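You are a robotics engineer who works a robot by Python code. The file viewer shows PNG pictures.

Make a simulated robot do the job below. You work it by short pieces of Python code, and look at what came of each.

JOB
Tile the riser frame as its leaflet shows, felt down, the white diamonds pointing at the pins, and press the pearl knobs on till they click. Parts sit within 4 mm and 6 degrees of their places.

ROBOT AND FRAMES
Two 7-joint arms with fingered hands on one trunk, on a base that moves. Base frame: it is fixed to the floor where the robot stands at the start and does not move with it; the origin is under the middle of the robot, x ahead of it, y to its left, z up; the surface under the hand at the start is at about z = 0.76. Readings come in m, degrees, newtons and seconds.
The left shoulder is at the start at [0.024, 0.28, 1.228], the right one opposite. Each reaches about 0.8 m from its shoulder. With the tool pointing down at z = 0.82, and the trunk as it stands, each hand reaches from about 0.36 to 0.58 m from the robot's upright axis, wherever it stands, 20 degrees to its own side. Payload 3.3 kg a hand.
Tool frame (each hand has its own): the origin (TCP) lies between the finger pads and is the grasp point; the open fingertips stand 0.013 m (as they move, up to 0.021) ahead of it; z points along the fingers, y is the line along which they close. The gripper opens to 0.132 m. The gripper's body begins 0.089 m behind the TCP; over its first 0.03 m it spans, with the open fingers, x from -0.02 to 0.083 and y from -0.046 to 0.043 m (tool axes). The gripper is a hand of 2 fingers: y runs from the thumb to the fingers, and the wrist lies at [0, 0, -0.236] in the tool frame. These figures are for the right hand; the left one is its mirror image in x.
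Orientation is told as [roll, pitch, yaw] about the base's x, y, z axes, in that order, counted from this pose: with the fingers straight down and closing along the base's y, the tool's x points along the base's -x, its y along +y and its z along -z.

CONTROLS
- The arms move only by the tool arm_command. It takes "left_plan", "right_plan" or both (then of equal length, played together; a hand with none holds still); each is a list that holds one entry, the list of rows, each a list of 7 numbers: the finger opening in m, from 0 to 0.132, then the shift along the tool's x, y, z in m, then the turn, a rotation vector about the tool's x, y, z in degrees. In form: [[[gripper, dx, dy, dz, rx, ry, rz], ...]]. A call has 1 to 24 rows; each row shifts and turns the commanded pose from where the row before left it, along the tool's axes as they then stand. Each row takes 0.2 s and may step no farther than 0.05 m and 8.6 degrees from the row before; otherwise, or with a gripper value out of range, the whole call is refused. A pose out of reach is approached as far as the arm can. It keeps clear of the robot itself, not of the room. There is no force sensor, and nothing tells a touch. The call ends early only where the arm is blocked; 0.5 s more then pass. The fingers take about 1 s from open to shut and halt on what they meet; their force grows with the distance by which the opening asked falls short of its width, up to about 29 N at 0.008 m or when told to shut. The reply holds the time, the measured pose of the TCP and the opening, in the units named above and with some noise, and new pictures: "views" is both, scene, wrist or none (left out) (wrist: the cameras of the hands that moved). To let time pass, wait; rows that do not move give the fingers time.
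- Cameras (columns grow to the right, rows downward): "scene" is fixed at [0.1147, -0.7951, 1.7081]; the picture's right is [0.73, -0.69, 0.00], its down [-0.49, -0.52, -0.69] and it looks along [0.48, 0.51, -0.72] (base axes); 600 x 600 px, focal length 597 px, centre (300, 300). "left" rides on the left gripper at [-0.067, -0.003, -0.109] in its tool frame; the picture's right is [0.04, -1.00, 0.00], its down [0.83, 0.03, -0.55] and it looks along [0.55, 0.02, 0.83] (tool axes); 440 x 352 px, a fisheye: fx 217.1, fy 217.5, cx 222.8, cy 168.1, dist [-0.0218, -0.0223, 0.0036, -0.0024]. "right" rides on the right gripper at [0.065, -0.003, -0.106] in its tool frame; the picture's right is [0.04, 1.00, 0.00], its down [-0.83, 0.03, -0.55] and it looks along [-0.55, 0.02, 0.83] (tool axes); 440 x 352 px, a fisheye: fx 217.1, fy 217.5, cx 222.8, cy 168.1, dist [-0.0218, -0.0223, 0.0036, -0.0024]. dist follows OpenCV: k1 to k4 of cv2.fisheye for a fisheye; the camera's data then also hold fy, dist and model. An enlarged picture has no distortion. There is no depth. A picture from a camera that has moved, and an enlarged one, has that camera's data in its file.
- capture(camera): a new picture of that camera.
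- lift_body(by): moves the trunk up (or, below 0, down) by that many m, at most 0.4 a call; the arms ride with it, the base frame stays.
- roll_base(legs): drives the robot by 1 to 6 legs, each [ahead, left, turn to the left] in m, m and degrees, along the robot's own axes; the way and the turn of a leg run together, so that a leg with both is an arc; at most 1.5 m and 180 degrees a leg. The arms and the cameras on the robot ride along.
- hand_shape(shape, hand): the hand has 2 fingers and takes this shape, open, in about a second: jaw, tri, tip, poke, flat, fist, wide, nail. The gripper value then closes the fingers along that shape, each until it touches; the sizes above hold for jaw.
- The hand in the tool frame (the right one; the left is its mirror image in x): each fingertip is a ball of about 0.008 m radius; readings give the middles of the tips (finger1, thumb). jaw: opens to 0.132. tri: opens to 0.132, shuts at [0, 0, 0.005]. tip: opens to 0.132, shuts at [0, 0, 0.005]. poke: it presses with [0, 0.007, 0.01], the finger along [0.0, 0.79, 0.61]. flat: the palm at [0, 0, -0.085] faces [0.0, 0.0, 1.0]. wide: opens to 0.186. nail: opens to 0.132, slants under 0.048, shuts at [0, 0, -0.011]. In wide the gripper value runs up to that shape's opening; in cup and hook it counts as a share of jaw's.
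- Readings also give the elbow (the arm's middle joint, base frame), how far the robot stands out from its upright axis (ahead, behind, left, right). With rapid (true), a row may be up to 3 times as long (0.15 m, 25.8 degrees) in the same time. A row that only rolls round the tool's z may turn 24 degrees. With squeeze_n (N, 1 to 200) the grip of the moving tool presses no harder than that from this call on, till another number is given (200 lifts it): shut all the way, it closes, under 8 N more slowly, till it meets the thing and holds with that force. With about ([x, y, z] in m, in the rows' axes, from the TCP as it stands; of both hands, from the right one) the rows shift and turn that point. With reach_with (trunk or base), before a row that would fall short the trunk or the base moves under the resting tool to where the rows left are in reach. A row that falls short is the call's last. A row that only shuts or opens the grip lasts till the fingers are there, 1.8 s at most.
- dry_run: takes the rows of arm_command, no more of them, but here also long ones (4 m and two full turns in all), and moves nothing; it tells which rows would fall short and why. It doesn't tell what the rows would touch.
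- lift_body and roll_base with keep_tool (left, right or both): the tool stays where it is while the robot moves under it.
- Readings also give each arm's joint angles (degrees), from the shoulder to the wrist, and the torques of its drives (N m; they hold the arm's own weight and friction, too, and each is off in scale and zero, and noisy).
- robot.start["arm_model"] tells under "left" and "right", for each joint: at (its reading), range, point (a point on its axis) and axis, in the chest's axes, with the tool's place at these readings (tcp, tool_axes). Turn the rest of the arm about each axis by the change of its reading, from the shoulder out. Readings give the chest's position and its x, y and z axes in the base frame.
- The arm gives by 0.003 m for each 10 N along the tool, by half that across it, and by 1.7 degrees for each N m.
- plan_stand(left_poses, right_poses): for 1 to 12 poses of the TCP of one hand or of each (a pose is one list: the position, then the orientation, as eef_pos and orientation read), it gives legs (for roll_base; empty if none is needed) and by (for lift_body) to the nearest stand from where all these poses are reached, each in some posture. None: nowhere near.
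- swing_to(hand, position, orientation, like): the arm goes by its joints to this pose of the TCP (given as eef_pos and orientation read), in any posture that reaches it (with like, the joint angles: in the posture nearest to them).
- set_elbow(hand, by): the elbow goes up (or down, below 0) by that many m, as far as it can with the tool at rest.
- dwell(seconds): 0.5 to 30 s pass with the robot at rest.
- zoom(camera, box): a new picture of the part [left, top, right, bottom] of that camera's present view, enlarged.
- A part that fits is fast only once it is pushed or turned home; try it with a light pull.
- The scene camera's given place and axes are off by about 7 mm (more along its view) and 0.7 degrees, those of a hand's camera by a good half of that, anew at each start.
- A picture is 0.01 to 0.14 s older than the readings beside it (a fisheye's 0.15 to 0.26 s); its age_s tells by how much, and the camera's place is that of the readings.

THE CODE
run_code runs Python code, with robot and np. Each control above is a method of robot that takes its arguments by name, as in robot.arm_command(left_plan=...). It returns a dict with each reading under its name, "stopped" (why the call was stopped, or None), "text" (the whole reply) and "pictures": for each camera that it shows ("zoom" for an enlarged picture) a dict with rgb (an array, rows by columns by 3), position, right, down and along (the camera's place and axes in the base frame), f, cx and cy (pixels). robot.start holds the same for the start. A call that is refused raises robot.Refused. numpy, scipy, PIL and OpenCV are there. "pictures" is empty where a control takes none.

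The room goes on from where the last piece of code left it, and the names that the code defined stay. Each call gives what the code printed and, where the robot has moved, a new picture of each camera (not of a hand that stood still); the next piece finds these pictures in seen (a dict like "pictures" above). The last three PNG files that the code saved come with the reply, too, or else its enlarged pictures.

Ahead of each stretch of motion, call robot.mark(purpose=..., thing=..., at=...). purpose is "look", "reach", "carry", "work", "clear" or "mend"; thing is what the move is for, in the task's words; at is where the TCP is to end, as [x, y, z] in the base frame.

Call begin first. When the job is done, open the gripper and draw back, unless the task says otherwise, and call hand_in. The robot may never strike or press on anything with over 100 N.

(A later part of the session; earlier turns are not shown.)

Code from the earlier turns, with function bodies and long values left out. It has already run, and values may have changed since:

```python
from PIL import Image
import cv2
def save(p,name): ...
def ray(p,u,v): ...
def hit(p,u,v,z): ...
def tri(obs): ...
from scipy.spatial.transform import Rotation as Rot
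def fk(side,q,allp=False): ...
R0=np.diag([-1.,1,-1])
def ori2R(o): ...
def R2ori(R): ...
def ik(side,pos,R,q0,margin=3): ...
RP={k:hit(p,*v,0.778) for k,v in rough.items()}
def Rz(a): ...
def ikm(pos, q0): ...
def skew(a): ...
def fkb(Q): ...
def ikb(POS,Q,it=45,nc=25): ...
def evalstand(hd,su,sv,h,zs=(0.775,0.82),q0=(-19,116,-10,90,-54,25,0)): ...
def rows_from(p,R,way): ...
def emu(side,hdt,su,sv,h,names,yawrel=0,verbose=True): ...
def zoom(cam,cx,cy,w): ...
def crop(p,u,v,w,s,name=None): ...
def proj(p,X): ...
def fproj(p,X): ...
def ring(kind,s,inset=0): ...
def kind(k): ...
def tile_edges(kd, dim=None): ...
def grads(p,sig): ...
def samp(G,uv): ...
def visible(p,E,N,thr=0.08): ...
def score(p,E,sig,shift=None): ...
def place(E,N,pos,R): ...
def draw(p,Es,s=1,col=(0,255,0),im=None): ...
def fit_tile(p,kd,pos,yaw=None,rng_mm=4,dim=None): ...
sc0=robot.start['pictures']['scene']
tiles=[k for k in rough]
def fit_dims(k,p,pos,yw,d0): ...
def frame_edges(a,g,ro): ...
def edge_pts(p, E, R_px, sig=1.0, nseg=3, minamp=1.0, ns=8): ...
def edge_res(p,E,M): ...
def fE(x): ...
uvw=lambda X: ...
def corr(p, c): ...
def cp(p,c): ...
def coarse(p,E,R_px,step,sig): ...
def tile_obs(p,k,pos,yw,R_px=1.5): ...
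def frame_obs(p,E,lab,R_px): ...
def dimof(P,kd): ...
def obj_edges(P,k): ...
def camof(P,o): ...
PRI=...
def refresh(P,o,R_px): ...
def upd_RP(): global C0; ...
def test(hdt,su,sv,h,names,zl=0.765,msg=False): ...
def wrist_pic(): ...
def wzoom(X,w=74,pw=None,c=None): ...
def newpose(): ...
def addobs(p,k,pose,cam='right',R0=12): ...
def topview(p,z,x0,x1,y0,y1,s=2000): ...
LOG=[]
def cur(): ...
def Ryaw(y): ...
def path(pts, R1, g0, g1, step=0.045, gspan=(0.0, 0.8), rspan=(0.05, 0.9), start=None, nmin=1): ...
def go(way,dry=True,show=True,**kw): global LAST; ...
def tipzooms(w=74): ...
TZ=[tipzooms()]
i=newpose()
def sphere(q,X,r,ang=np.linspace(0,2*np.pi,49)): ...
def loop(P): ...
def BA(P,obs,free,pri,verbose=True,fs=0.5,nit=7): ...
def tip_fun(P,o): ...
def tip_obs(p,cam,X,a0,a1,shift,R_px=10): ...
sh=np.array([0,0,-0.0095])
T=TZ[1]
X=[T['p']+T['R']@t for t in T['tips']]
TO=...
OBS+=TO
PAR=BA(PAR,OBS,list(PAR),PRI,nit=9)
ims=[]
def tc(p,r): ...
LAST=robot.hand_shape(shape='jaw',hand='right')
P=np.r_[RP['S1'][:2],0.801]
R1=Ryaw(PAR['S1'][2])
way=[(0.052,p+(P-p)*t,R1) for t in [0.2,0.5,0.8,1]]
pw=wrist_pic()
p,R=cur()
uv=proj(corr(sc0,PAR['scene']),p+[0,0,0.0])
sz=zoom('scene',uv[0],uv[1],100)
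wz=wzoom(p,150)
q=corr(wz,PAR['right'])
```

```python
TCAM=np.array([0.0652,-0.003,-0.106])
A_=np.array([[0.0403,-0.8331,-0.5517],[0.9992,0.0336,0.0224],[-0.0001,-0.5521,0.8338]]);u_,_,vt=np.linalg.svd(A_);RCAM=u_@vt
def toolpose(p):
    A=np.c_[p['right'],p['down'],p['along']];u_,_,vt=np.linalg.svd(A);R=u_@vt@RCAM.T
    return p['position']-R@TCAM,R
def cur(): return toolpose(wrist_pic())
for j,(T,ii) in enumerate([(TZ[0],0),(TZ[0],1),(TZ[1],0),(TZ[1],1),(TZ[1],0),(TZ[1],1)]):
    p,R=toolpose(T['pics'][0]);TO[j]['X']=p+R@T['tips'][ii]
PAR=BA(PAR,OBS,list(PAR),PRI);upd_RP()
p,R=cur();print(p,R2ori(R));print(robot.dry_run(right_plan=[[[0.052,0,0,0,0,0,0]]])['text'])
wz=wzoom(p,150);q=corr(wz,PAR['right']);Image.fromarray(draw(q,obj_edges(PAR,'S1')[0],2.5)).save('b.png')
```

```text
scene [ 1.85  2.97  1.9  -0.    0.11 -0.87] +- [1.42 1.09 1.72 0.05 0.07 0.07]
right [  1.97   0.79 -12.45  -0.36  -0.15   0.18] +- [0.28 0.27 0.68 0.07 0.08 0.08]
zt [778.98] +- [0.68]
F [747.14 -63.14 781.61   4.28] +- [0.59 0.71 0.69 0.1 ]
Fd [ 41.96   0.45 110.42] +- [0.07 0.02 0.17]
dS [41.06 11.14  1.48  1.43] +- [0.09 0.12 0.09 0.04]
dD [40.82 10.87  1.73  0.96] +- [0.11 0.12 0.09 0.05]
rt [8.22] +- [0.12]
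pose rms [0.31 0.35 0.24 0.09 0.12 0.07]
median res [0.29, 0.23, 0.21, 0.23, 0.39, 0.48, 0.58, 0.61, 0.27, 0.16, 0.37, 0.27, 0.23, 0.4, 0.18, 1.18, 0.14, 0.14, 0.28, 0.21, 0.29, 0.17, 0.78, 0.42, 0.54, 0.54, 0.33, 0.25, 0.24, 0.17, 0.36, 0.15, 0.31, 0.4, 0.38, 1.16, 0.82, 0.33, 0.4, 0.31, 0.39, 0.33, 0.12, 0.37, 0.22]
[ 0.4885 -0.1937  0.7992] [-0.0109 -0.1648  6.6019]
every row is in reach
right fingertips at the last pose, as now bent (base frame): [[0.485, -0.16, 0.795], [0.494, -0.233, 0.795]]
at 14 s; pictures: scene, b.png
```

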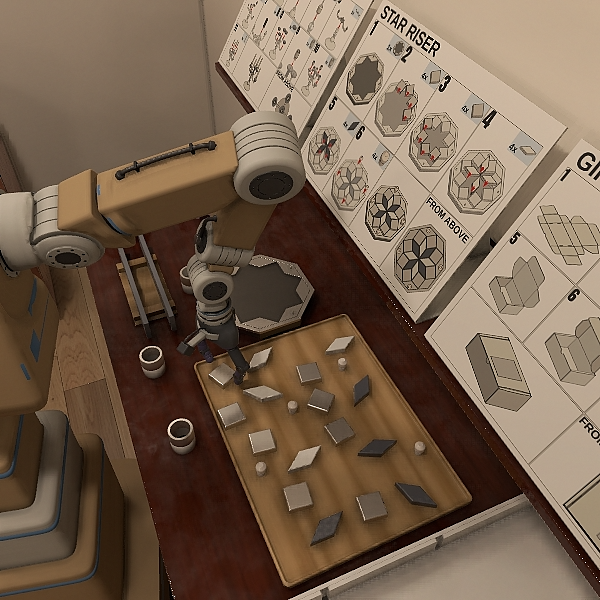

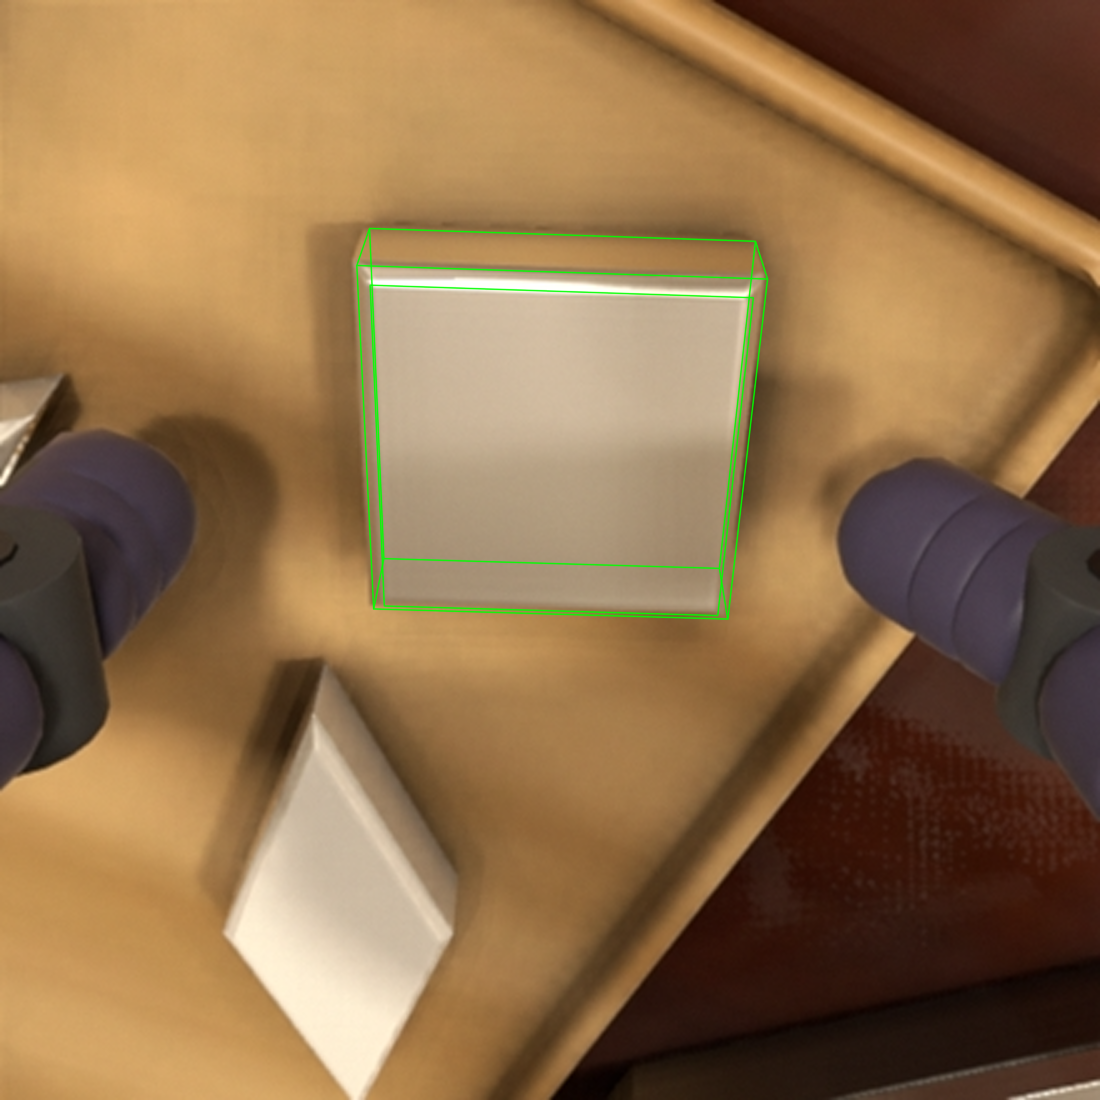

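```python
def go(way,dry=True,show=True,**kw):
    global LAST
    rows=rows_from(*cur(),way)
    if dry:
        t=robot.dry_run(right_plan=[rows])['text']
        if 'every row is in reach' not in t:
            print('NOT MOVED:',t);return False
    r=robot.arm_command(right_plan=[rows],**kw);LAST=r;LOG.append((way[-1],r))
    p,R=cur()
    if show: print('t',r['t'],'stop',r['stopped'],'err mm',((p-way[-1][1])*1000).round(2),'deg',Rot.from_matrix(R@way[-1][2].T).as_rotvec(degrees=True).round(2),'read-cam',((r['right_eef_pos']-p)*1000).round(1),'w',r['right_width'],'tips',r['right_fingertips'],'q',r['right_joint angles'])
    return r['stopped'] is None
def grip(g,n=1,**kw):
    global LAST
    LAST=robot.arm_command(right_plan=[[[g,0,0,0,0,0,0]]*n],**kw);print('grip t',LAST['t'],LAST['stopped'],'w',LAST['right_width'],LAST['right_fingertips'])
P=np.r_[RP['S1'][:2],0.7815];R1=Ryaw(PAR['S1'][2]);p,R=cur()
go([(0.052,p+(P-p)*t,R1) for t in [0.3,0.65,0.9,1]])
p,R=cur();wz=wzoom(p,130);q=corr(wz,PAR['right']);Image.fromarray(draw(q,np.vstack([loop(sphere(q,p+R@np.array(t),0.008)) for t in LAST['right_fingertips']]+[obj_edges(PAR,'S1')[0]]),2.5)).save('a.png')
grip(0.0,squeeze_n=8)
p,R=cur();print(p,R2ori(R));wz=wzoom(p,130);q=corr(wz,PAR['right']);Image.fromarray(draw(q,np.vstack([loop(sphere(q,p+R@np.array(t),0.008)) for t in LAST['right_fingertips']]+[obj_edges(PAR,'S1')[0]]),2.5)).save('b.png')
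uv=proj(corr(sc0,PAR['scene']),p+[0,0,0.0]);sz=zoom('scene',uv[0],uv[1],100);Image.fromarray(crop(sz,300,280,360,3)).save('c.png')
```

```text
t 15.0 stop None err mm [ 0.51 -0.74  0.11] deg [0.29 0.31 0.01] read-cam [-0.7  0.2 -0.1] w 0.052 tips [[0.0001, 0.0331, 0.0053], [0.0001, -0.035, 0.0036]] q [19.2, 113.1, -91.4, 139.8, -17.8, -25.5, 58.1]
grip t 16.4 None w 0.0373 [[-0.0007, 0.025, 0.0047], [-0.0001, -0.0278, 0.0042]]
[ 0.4889 -0.1941  0.7817] [0.3138 0.2599 6.7581]
at 16 s; pictures: scene, right, a.png, b.png, c.png
```

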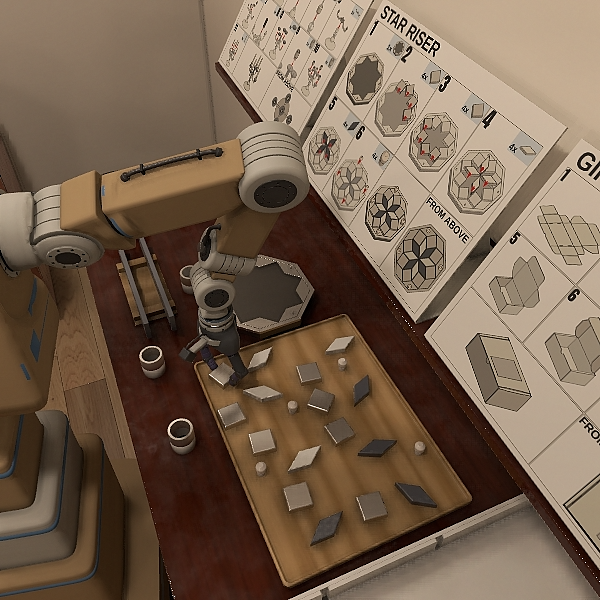

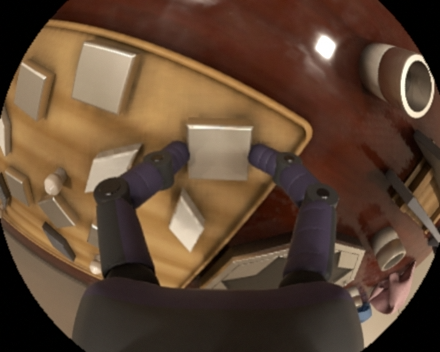

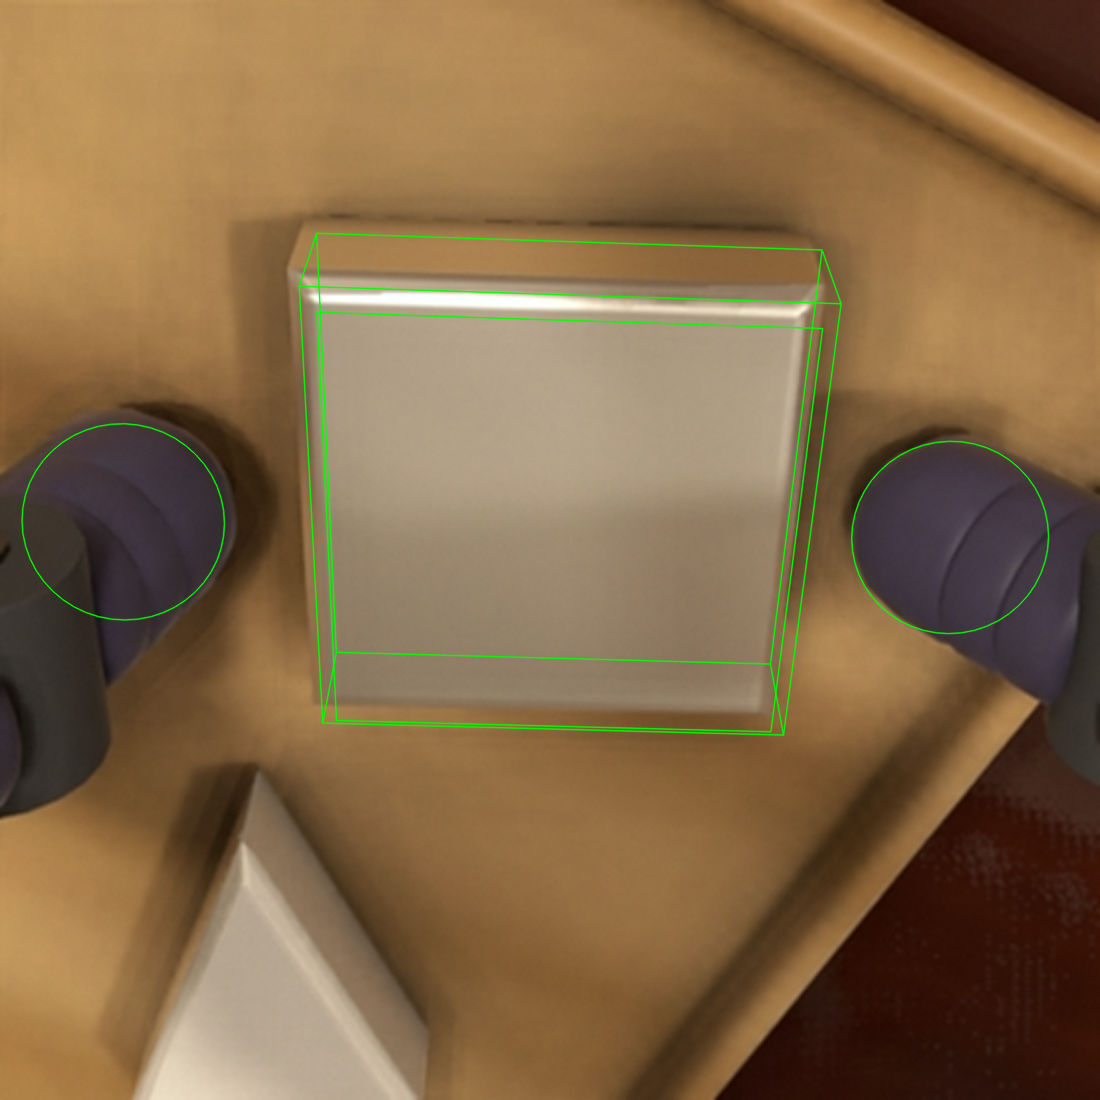

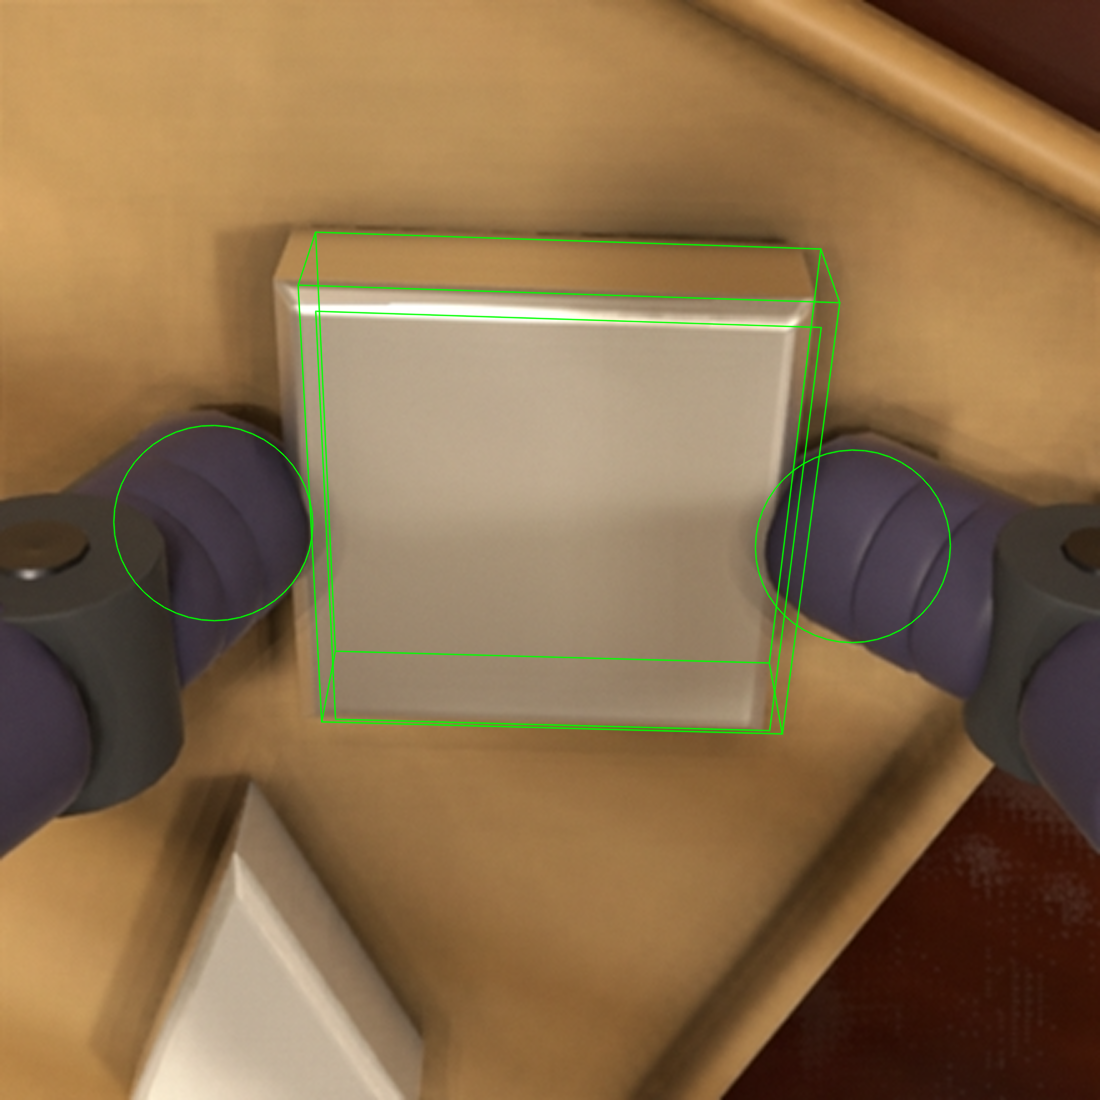

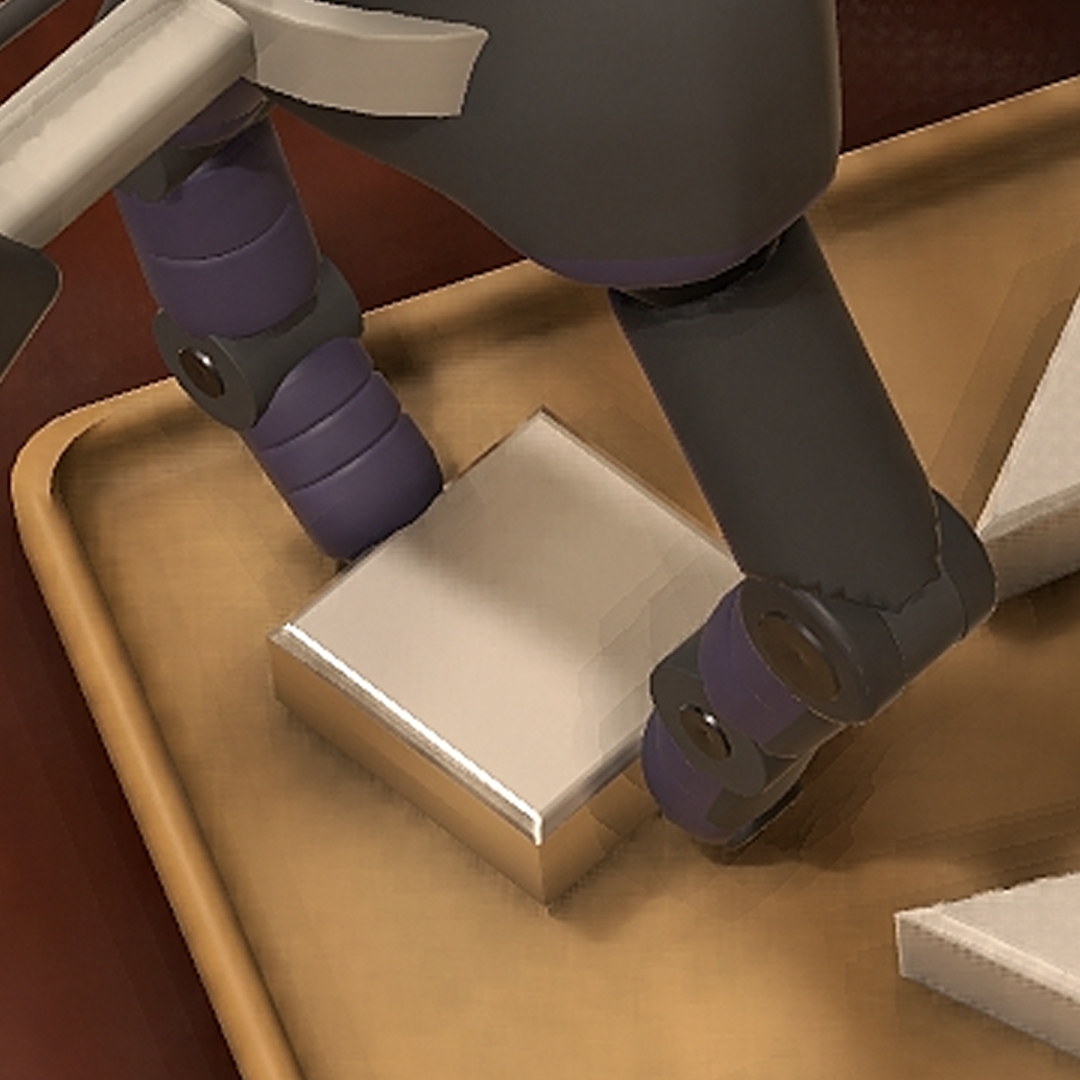

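```python
def slot(nm,F=None,out=0.0):
    F=PAR['F'] if F is None else F;a=PAR['Fd'][0];i=int(nm[1])
    ang=F[3]+45*i+(22.5 if nm[0]=='Q' else 0);r=(1.7071 if nm[0]=='Q' else 0.92388)*a+out
    return (np.r_[F[:2],0]+Rz(ang)@[r,0,0])[:2]/1000,ang
c,ang=slot('Q3',out=-0.3);yaw=ang-135;R1=Ryaw(yaw);print(c,ang,yaw)
P=np.r_[c,0.801]-R1@[0,-0.0016,0]
robot.mark(purpose='carry',thing='square tile 1 to the riser frame',at=[float(P[0]),float(P[1]),0.795])
p,R=cur()
way=[(0.0,p+[0,0,0.006],R)]+path([p+[0.015,0.005,0.026],[0.59,-0.12,0.828],P+[-0.004,-0.003,0.02],P],R1,0,0,start=(p+[0,0,0.006],R),step=0.04,rspan=(0.15,0.8))
way+=[way[-1]]*2
print(len(way));go(way)
p,R=cur();wz=wzoom(p+[0,0,-0.01],200);Image.fromarray(cv2.resize(wz['rgb'],None,fx=2.5,fy=2.5,interpolation=cv2.INTER_CUBIC)).save('a.png')
uv=proj(corr(sc0,PAR['scene']),p+[0,0,0.0]);sz=zoom('scene',uv[0],uv[1],100);Image.fromarray(crop(sz,300,300,360,3)).save('c.png')
```

```text
[ 0.6794 -0.0408] 161.78140233351027 26.78140233351027
12
t 19.1 stop None err mm [ 0.78 -0.58 -1.77] deg [-0.01  0.07 -0.03] read-cam [-0.6  0.7  0.8] w 0.037 tips [[-0.0007, 0.025, 0.0047], [-0.0001, -0.0278, 0.0042]] q [44.2, 80.5, -51.9, 94.8, -81.5, -7.8, 41.9]
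at 19 s; pictures: scene, right, a.png, c.png
```

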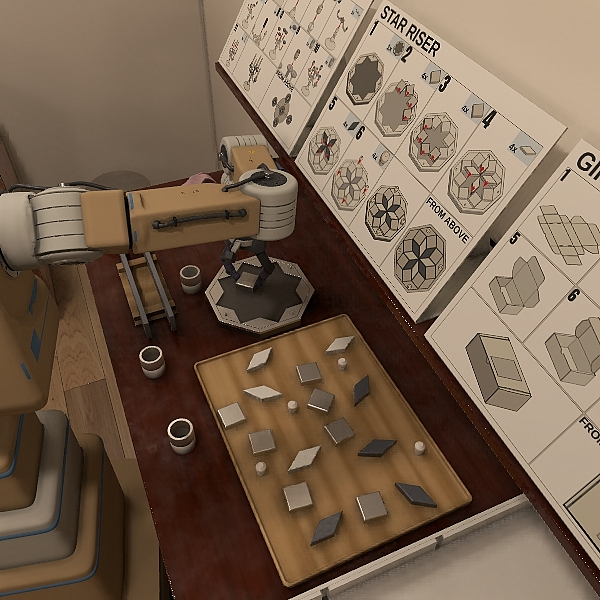

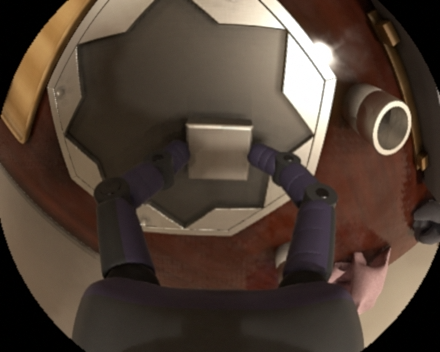

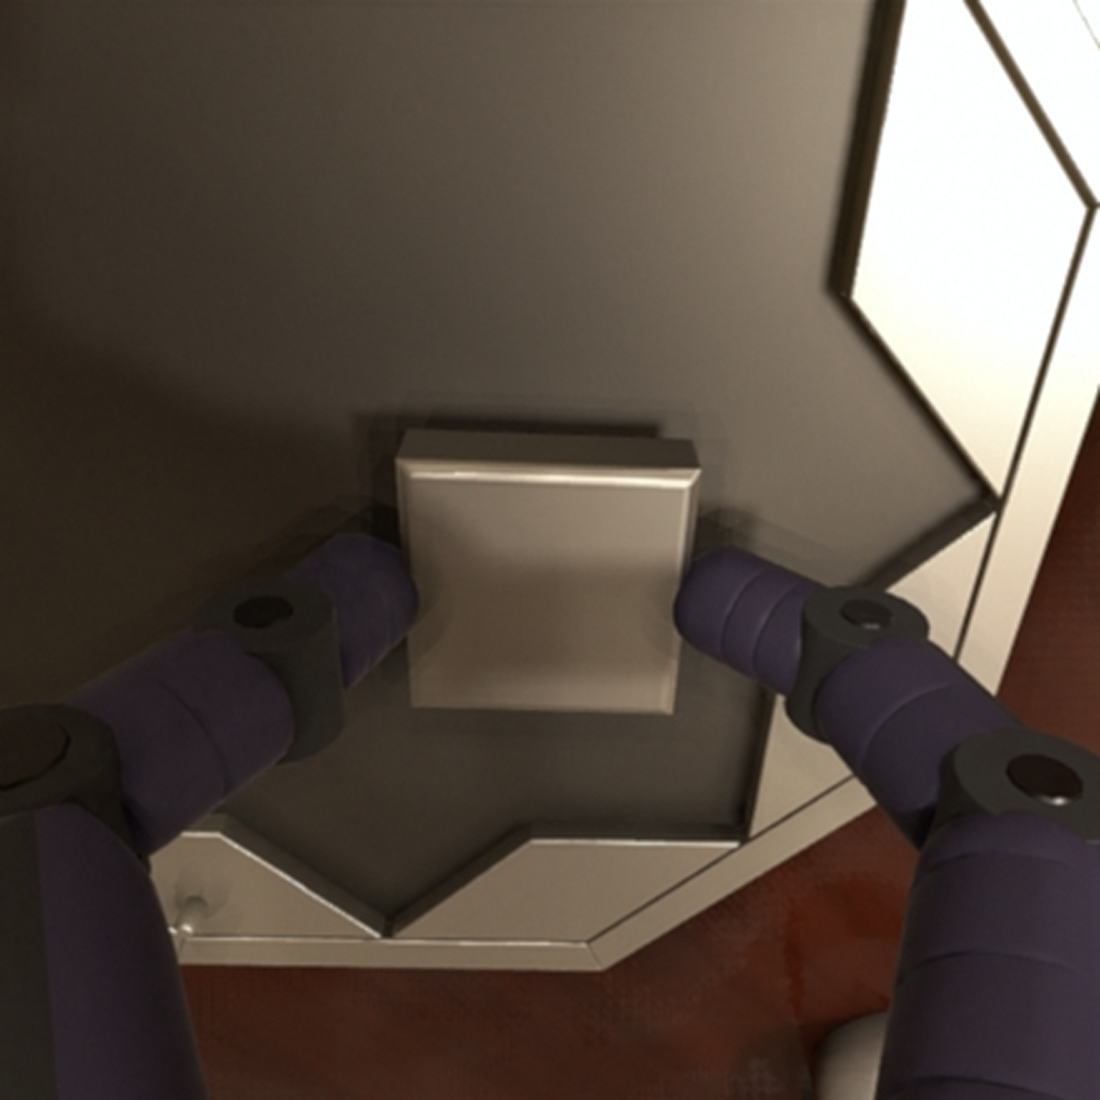

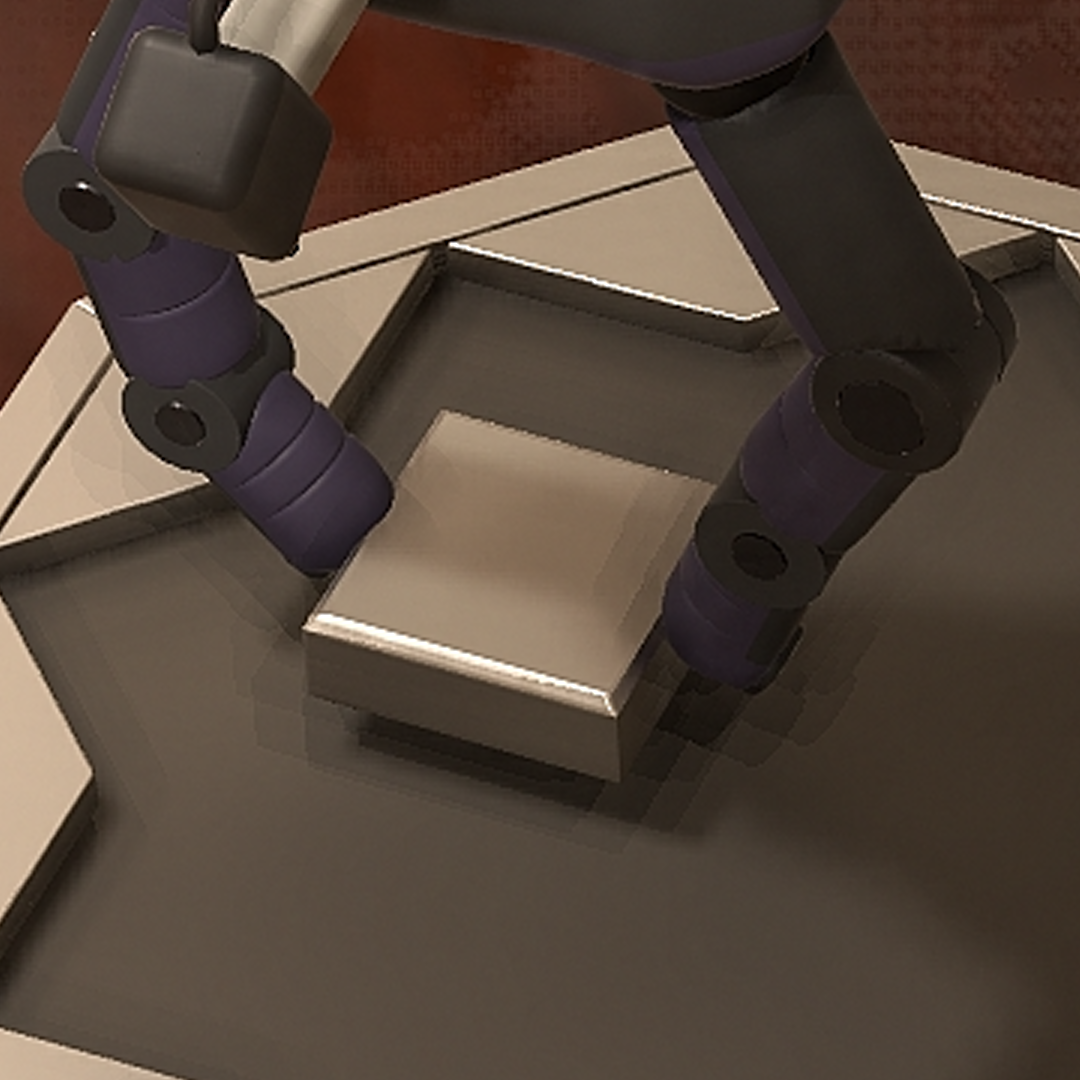

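```python
def cam(p,name='right'): return cp(p,PAR[name])
def objR(x): return Rz(x[3])@Rot.from_rotvec(np.radians([x[4],x[5],0])).as_matrix()
def oedges(ob,x=None):
    x=ob['x'] if x is None else x;R=objR(x)
    if ob['kind']=='F':
        E,lab=frame_edges(*(PAR['Fd']/1000));E=E[lab!='out'];return E@R.T+x[:3]/1000,None
    return place(*tile_edges(ob['kind'],dimof(PAR,ob['kind'])),x[:3]/1000,R)
def hand_caps(p,R,tips):
    C=[]
    for t,sg in zip(tips,(1,-1)):
        t=np.array(t);f=np.clip((0.066-abs(t[1]))/0.04,0,1.2)
        j1=t+[0,sg*(0.004+0.014*f),-0.022];j2=np.array([0,sg*(abs(t[1])*0.35+0.045),-0.048]);j3=np.array([0,sg*0.035,-0.09])
        for a,b,r in [(t,t,0.0105),(t,j1,0.011),(j1,j1,0.015),(j1,j2,0.0135),(j2,j2,0.018),(j2,j3,0.016)]: C.append((p+R@a,p+R@b,r))
    C.append((p+R@[0,-0.03,-0.108],p+R@[0,0.03,-0.108],0.028));C.append((p+R@[0,0,-0.12],p+R@[0,0,-0.3],0.045))
    return C
def occluded(q,X,caps,objs,me):
    o=q['position'];D=X-o;occ=np.zeros(len(X),bool)
    for a,b,r in caps:
        for t in np.linspace(0,1,1+int(np.linalg.norm(b-a)/0.005)):
            c=a+(b-a)*t;s=np.clip((c-o)@D.T/(D*D).sum(1),0,1);occ|=np.linalg.norm(o+D*s[:,None]-c,axis=1)<r
    for k,ob in objs.items():
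        if k==me or ob['kind']=='F': continue
        R=objR(ob['x']);ol=R.T@(o-ob['x'][:3]/1000);Dl=D@R;d=dimof(PAR,ob['kind']);rg_=ring(ob['kind'],d['s'],-0.0005)
        Np=[[0,0,1,0.0000],[0,0,-1,d['H']]]
        for j in range(4):
            e=rg_[(j+1)%4]-rg_[j];n=np.array([e[1],-e[0]]);n/=np.linalg.norm(n);Np.append([n[0],n[1],0,n@rg_[j]])
            Np.append([n[0]*.7071,n[1]*.7071,.7071,(n@rg_[j]-d['b'])*.7071])
        Np=np.array(Np);den=Dl@Np[:,:3].T;num=Np[:,3]-Np[:,:3]@ol;t=num/np.where(abs(den)<1e-12,1e-12,den)
        t0=np.where(den<0,t,0).max(1);t1=np.where(den>0,t,1).min(1);occ|=t0<np.minimum(t1,1)
    return occ
def measure_pts(q,k,objs,caps,R_px,nseg=5,sig=1.5):
    ob=objs[k];E,N=oedges(ob)
    idx=np.arange(len(E)) if N is None else np.where(visible(q,E,N,0.1)&(np.arange(len(E))%4!=3))[0]
    idx=idx[((E[idx]-q['position'])@q['along']).min(1)>0.02]
    if N is not None and ob.get('skip') is not None: idx=idx[~np.isin(idx%4,ob['skip'])]
    if not len(idx): return np.zeros((0,5))
    M=edge_pts(q,E[idx],R_px,sig=sig,nseg=nseg,minamp=1.5)
    if not len(M): return M
    M[:,0]=idx[M[:,0].astype(int)];e=E[M[:,0].astype(int)];bad=np.zeros(len(M),bool)
    for dt in (-0.45/nseg,0,0.45/nseg): bad|=occluded(q,e[:,0]+(M[:,1:2]+dt)*(e[:,1]-e[:,0]),caps,objs,k)
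    return M[~bad]
def fit_obj(qs,k,objs,caps,sig6,Rs=(8,5,3,2.5),mu=None,fs=0.7):
    ob=objs[k];mu=ob['x'].copy() if mu is None else mu;sig6=np.array(sig6,float)
    for R_px in Rs:
        Ms=[measure_pts(q,k,objs,caps,R_px) for q in qs]
        def res(x): 
            E=oedges(ob,x)[0];return np.concatenate([edge_res(q,E,M) for q,M in zip(qs,Ms) if len(M)]+[np.zeros(0)])
        x=ob['x'].copy()
        for it in range(5):
            r0=res(x);J=np.array([(res(x+np.eye(6)[j]*1e-3)-r0)/1e-3 for j in range(6)]).T
            w=1/(1+(r0/(max(fs,R_px/2) if it<2 else max(fs,R_px/5)))**2)
            H=J.T@(J*w[:,None])+np.diag(1/sig6**2);x=x-np.linalg.solve(H,J.T@(w*r0)+(x-mu)/sig6**2)
        ob['x']=x
    ob['M']=Ms;ob['sd']=np.sqrt(np.diag(np.linalg.inv(H)));r0=res(x);ob['n']=len(r0);ob['med']=float(np.median(abs(r0))) if len(r0) else 9
    return ob
def vis_edges(q,k,objs,caps,n=6):
    E,N=oedges(objs[k])
    if N is not None: E=E[visible(q,E,N,0.1)]
    E=E[((E-q['position'])@q['along']).min(1)>0.02]
    t=np.linspace(0,1,n+1);Pp=E[:,None,0]+t[None,:,None]*(E[:,None,1]-E[:,None,0]);S=np.stack([Pp[:,:-1],Pp[:,1:]],2).reshape(-1,2,3)
    return S[~occluded(q,S.mean(1),caps,objs,k)]
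def overlay(q,objs,caps,s=2,keys=None,pts=None):
    im=cv2.resize(q['rgb'],None,fx=s,fy=s,interpolation=cv2.INTER_CUBIC)
    for k in keys or objs: draw(q,vis_edges(q,k,objs,caps),s,(0,255,0) if k!='H' else (0,200,255),im)
    return im
# coarse: from the scene picture
p,R=cur();caps=hand_caps(p,R,LAST['right_fingertips'])
qs_=cam(zoom('scene',260,293,120),'scene');F0=PAR['F'].copy()
OB=dict(F=dict(kind='F',x=np.r_[F0,0,0]))
g=hit(qs_,*proj(qs_,hit(cam(sc0,'scene'),259.5,293,F0[2]/1000)),F0[2]/1000)*1000;best=[]
for dyaw in np.arange(-22,23,2.):
    OB['F']['x']=np.r_[g[:2],F0[2],F0[3]+dyaw,0,0];E=oedges(OB['F'])[0]
    for a in range(-16,17,4):
        for b in range(-16,17,4): best.append((score(qs_,E,3.0,np.array([a,b])),dyaw,a,b))
b=max(best);print(b);u=proj(qs_,g/1000)+b[2:];OB['F']['x']=np.r_[hit(qs_,*u,F0[2]/1000)*1000,F0[3]+b[1],0,0]
fit_obj([qs_],'F',OB,caps,[10,10,.01,5,.01,.01],Rs=(6,4,2));print(OB['F']['x'],OB['F']['n'],OB['F']['med'],'moved',OB['F']['x'][:4]-F0,np.linalg.norm(OB['F']['x'][:2]-F0[:2]))
Image.fromarray(overlay(qs_,OB,caps,2)).save('a.png')
# are the tray parts still in place?
sn=cam(zoom('scene',330,450,300),'scene');im=cv2.resize(sn['rgb'],None,fx=2,fy=2,interpolation=cv2.INTER_CUBIC)
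for k in tiles[1:]: draw(sn,obj_edges(PAR,k)[0][1::4],2,im=im)
Image.fromarray(im).save('b.png')
```

```text
(np.float64(5.4854550355967175), np.float64(0.0), 4, -8)
[684.0025 -71.6688 781.6065   4.6718   0.0002   0.0006] 104 0.1695969631303278 moved [-63.135   -8.5331  -0.       0.3904] 63.70902007251913
at 19 s; pictures: a.png, b.png
```

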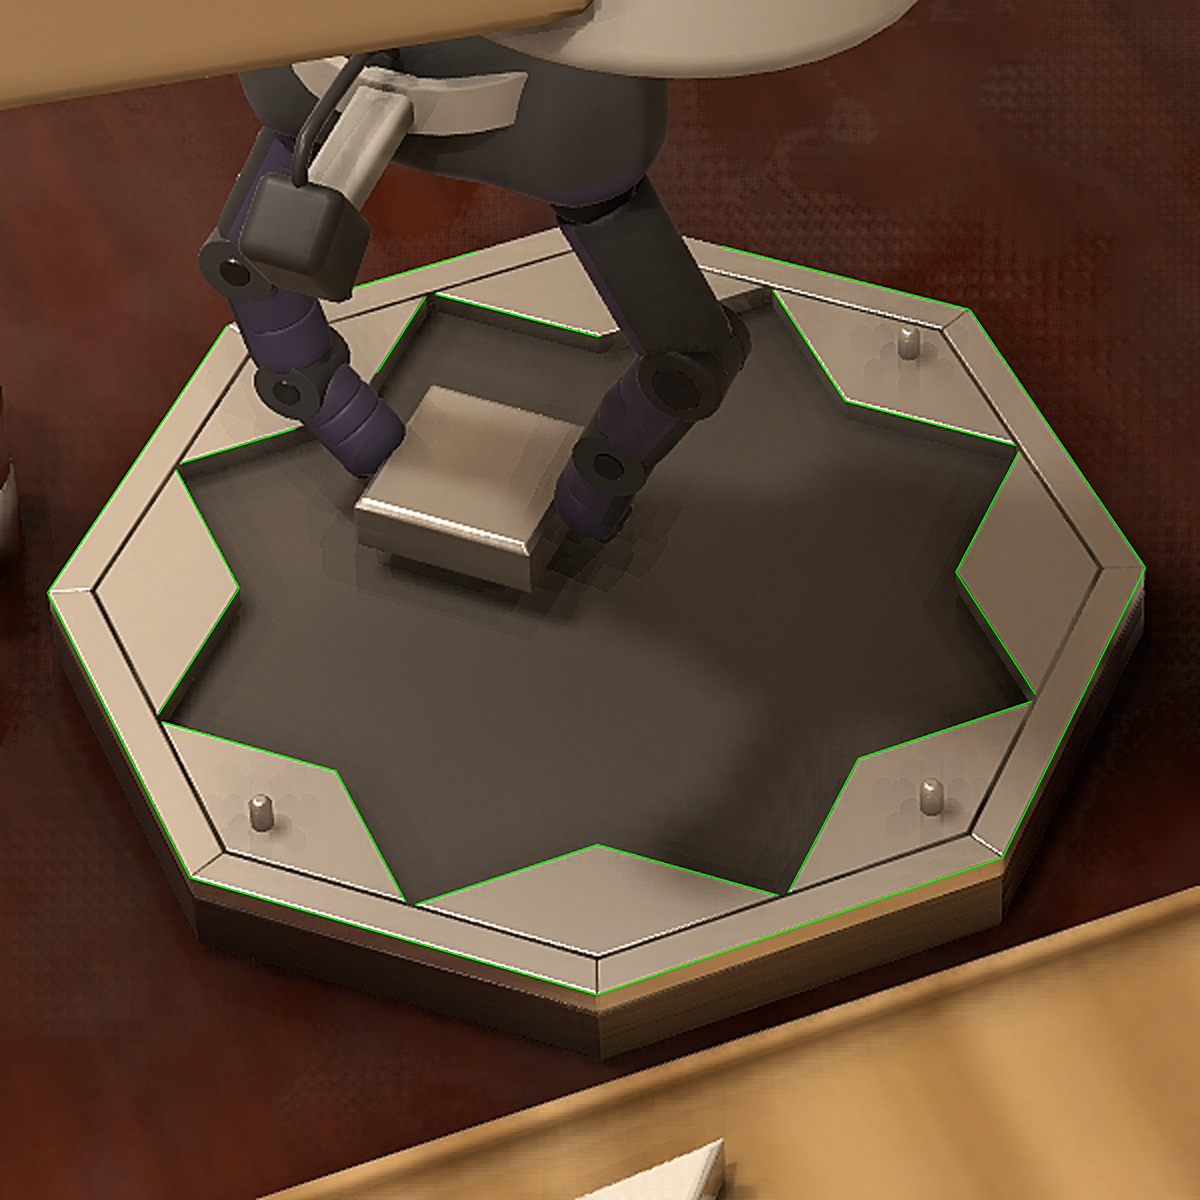

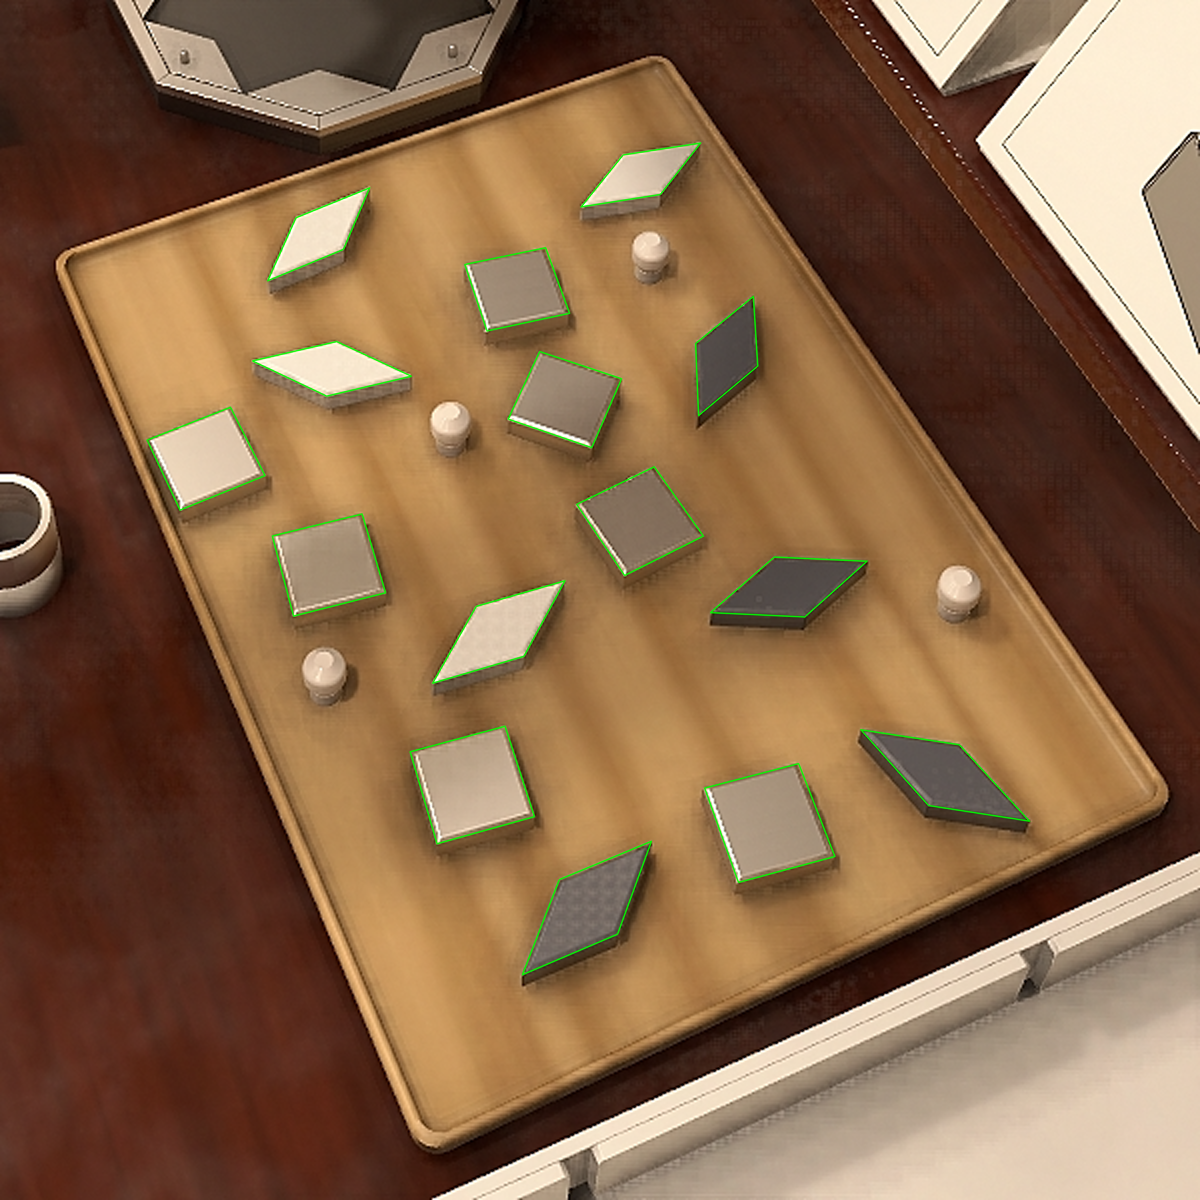

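```python
def wbox(b): return cam(robot.zoom(camera='right',box=[float(v) for v in b])['pictures']['zoom'])
def grid_pics(Xs,w=110,maxn=7):
    # zooms that cover the given points of the wrist view
    pw=cam(wrist_pic());uv=fproj(pw,Xs);uv=uv[(np.hypot(uv[:,0]-222,uv[:,1]-168)<205)&(uv[:,1]>3)&(uv[:,1]<280)];out=[]
    while len(uv)>2 and len(out)<maxn:
        cands=[(l,t) for l in range(10,440-w-9,10) for t in range(0,285-w,10)]
        cnt=[((uv[:,0]>l+8)&(uv[:,0]<l+w-8)&(uv[:,1]>t+8)&(uv[:,1]<t+w-8)).sum() for l,t in cands];j=int(np.argmax(cnt))
        if cnt[j]<3: break
        l,t=cands[j];out.append(wbox([l,t,l+w,t+w]));uv=uv[~((uv[:,0]>l+8)&(uv[:,0]<l+w-8)&(uv[:,1]>t+8)&(uv[:,1]<t+w-8))]
    return out
def shift_to(q,k,objs,caps,R_px,step=2,sig=2.5):
    S=vis_edges(q,k,objs,caps,2);sh=coarse(q,S,R_px,step,sig);x=objs[k]['x'];u=proj(q,x[:3]/1000)+sh
    x[:3]=hit(q,u[0],u[1],x[2]/1000)*1000;return sh
def montage(ims,n=3):
    h=max(i.shape[0] for i in ims);ims=list(ims)
    while len(ims)%n: ims.append(ims[0]*0)
    return np.vstack([np.hstack(ims[i:i+n]) for i in range(0,len(ims),n)])
def inhand(x,p,R):
    Rt=R.T@objR(x)@R0.T;return R.T@(x[:3]/1000-p)*1000,Rt
HREL=(np.array([0,-1.6,2.6]),0.0)   # tile top middle in the tool frame (mm), tile yaw less hand yaw
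def look_held(kd,rel,dyaw,show=True,near=0.13,w=None):
    p,R=cur();caps=hand_caps(p,R,LAST['right_fingertips'])
    OB['H']=dict(kind=kd,x=np.r_[p*1000+R@rel,R2ori(R)[2]+dyaw,0,0])
    qh=cam(wzoom(OB['H']['x'][:3]/1000-[0,0,0.003],w or (86 if kd=='S' else 125)))
    sh=shift_to(qh,'H',OB,caps,24);fit_obj([qh],'H',OB,caps,[3,3,1.0,3,1.5,1.0],Rs=(9,6,4,3))
    h=OB['H'];print('held',h['x'].round(2),'sd',h['sd'].round(2),h['n'],round(h['med'],2),'in hand',(R.T@(h['x'][:3]-p*1000)).round(2),round(h['x'][3]-R2ori(R)[2],2))
    return p,R,caps,qh
def look_frame(p,R,caps,near=0.14,maxn=6):
    pw=cam(wrist_pic());X=vis_edges(pw,'F',OB,caps,5).mean(1);X=X[np.linalg.norm(X[:,:2]-p[:2],axis=1)<near]
    qs=grid_pics(X,maxn=maxn);x0=OB['F']['x'].copy();x0[4:]=0;OB['F']['x']=x0.copy()
    fit_obj(qs,'F',OB,caps,[3,3,1.5,1,.15,.15],Rs=(14,8,4,2.5))
    f=OB['F'];print('frame',f['x'].round(2),'sd',f['sd'].round(2),f['n'],round(f['med'],2),'change',(f['x']-x0).round(2))
    return qs
p,R,caps,qh=look_held('S',*HREL);qs=look_frame(p,R,caps)
Image.fromarray(overlay(qh,OB,caps,2.5)).save('a.png');Image.fromarray(montage([overlay(q,OB,caps,1.2) for q in qs])).save('b.png')
```

```text
held [679.35 -42.4  797.8   26.47  -0.44   2.23] sd [0.14 0.08 0.28 0.27 0.61 0.26] 25 0.3 in hand [ 1.17 -2.12  1.43] -0.28
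frame [685.12 -73.96 780.4    4.77   0.02  -0.26] sd [0.05 0.07 0.06 0.04 0.07 0.07] 132 0.26 change [ 1.12 -2.29 -1.2   0.1   0.02 -0.26]
at 19 s; pictures: a.png, b.png
```

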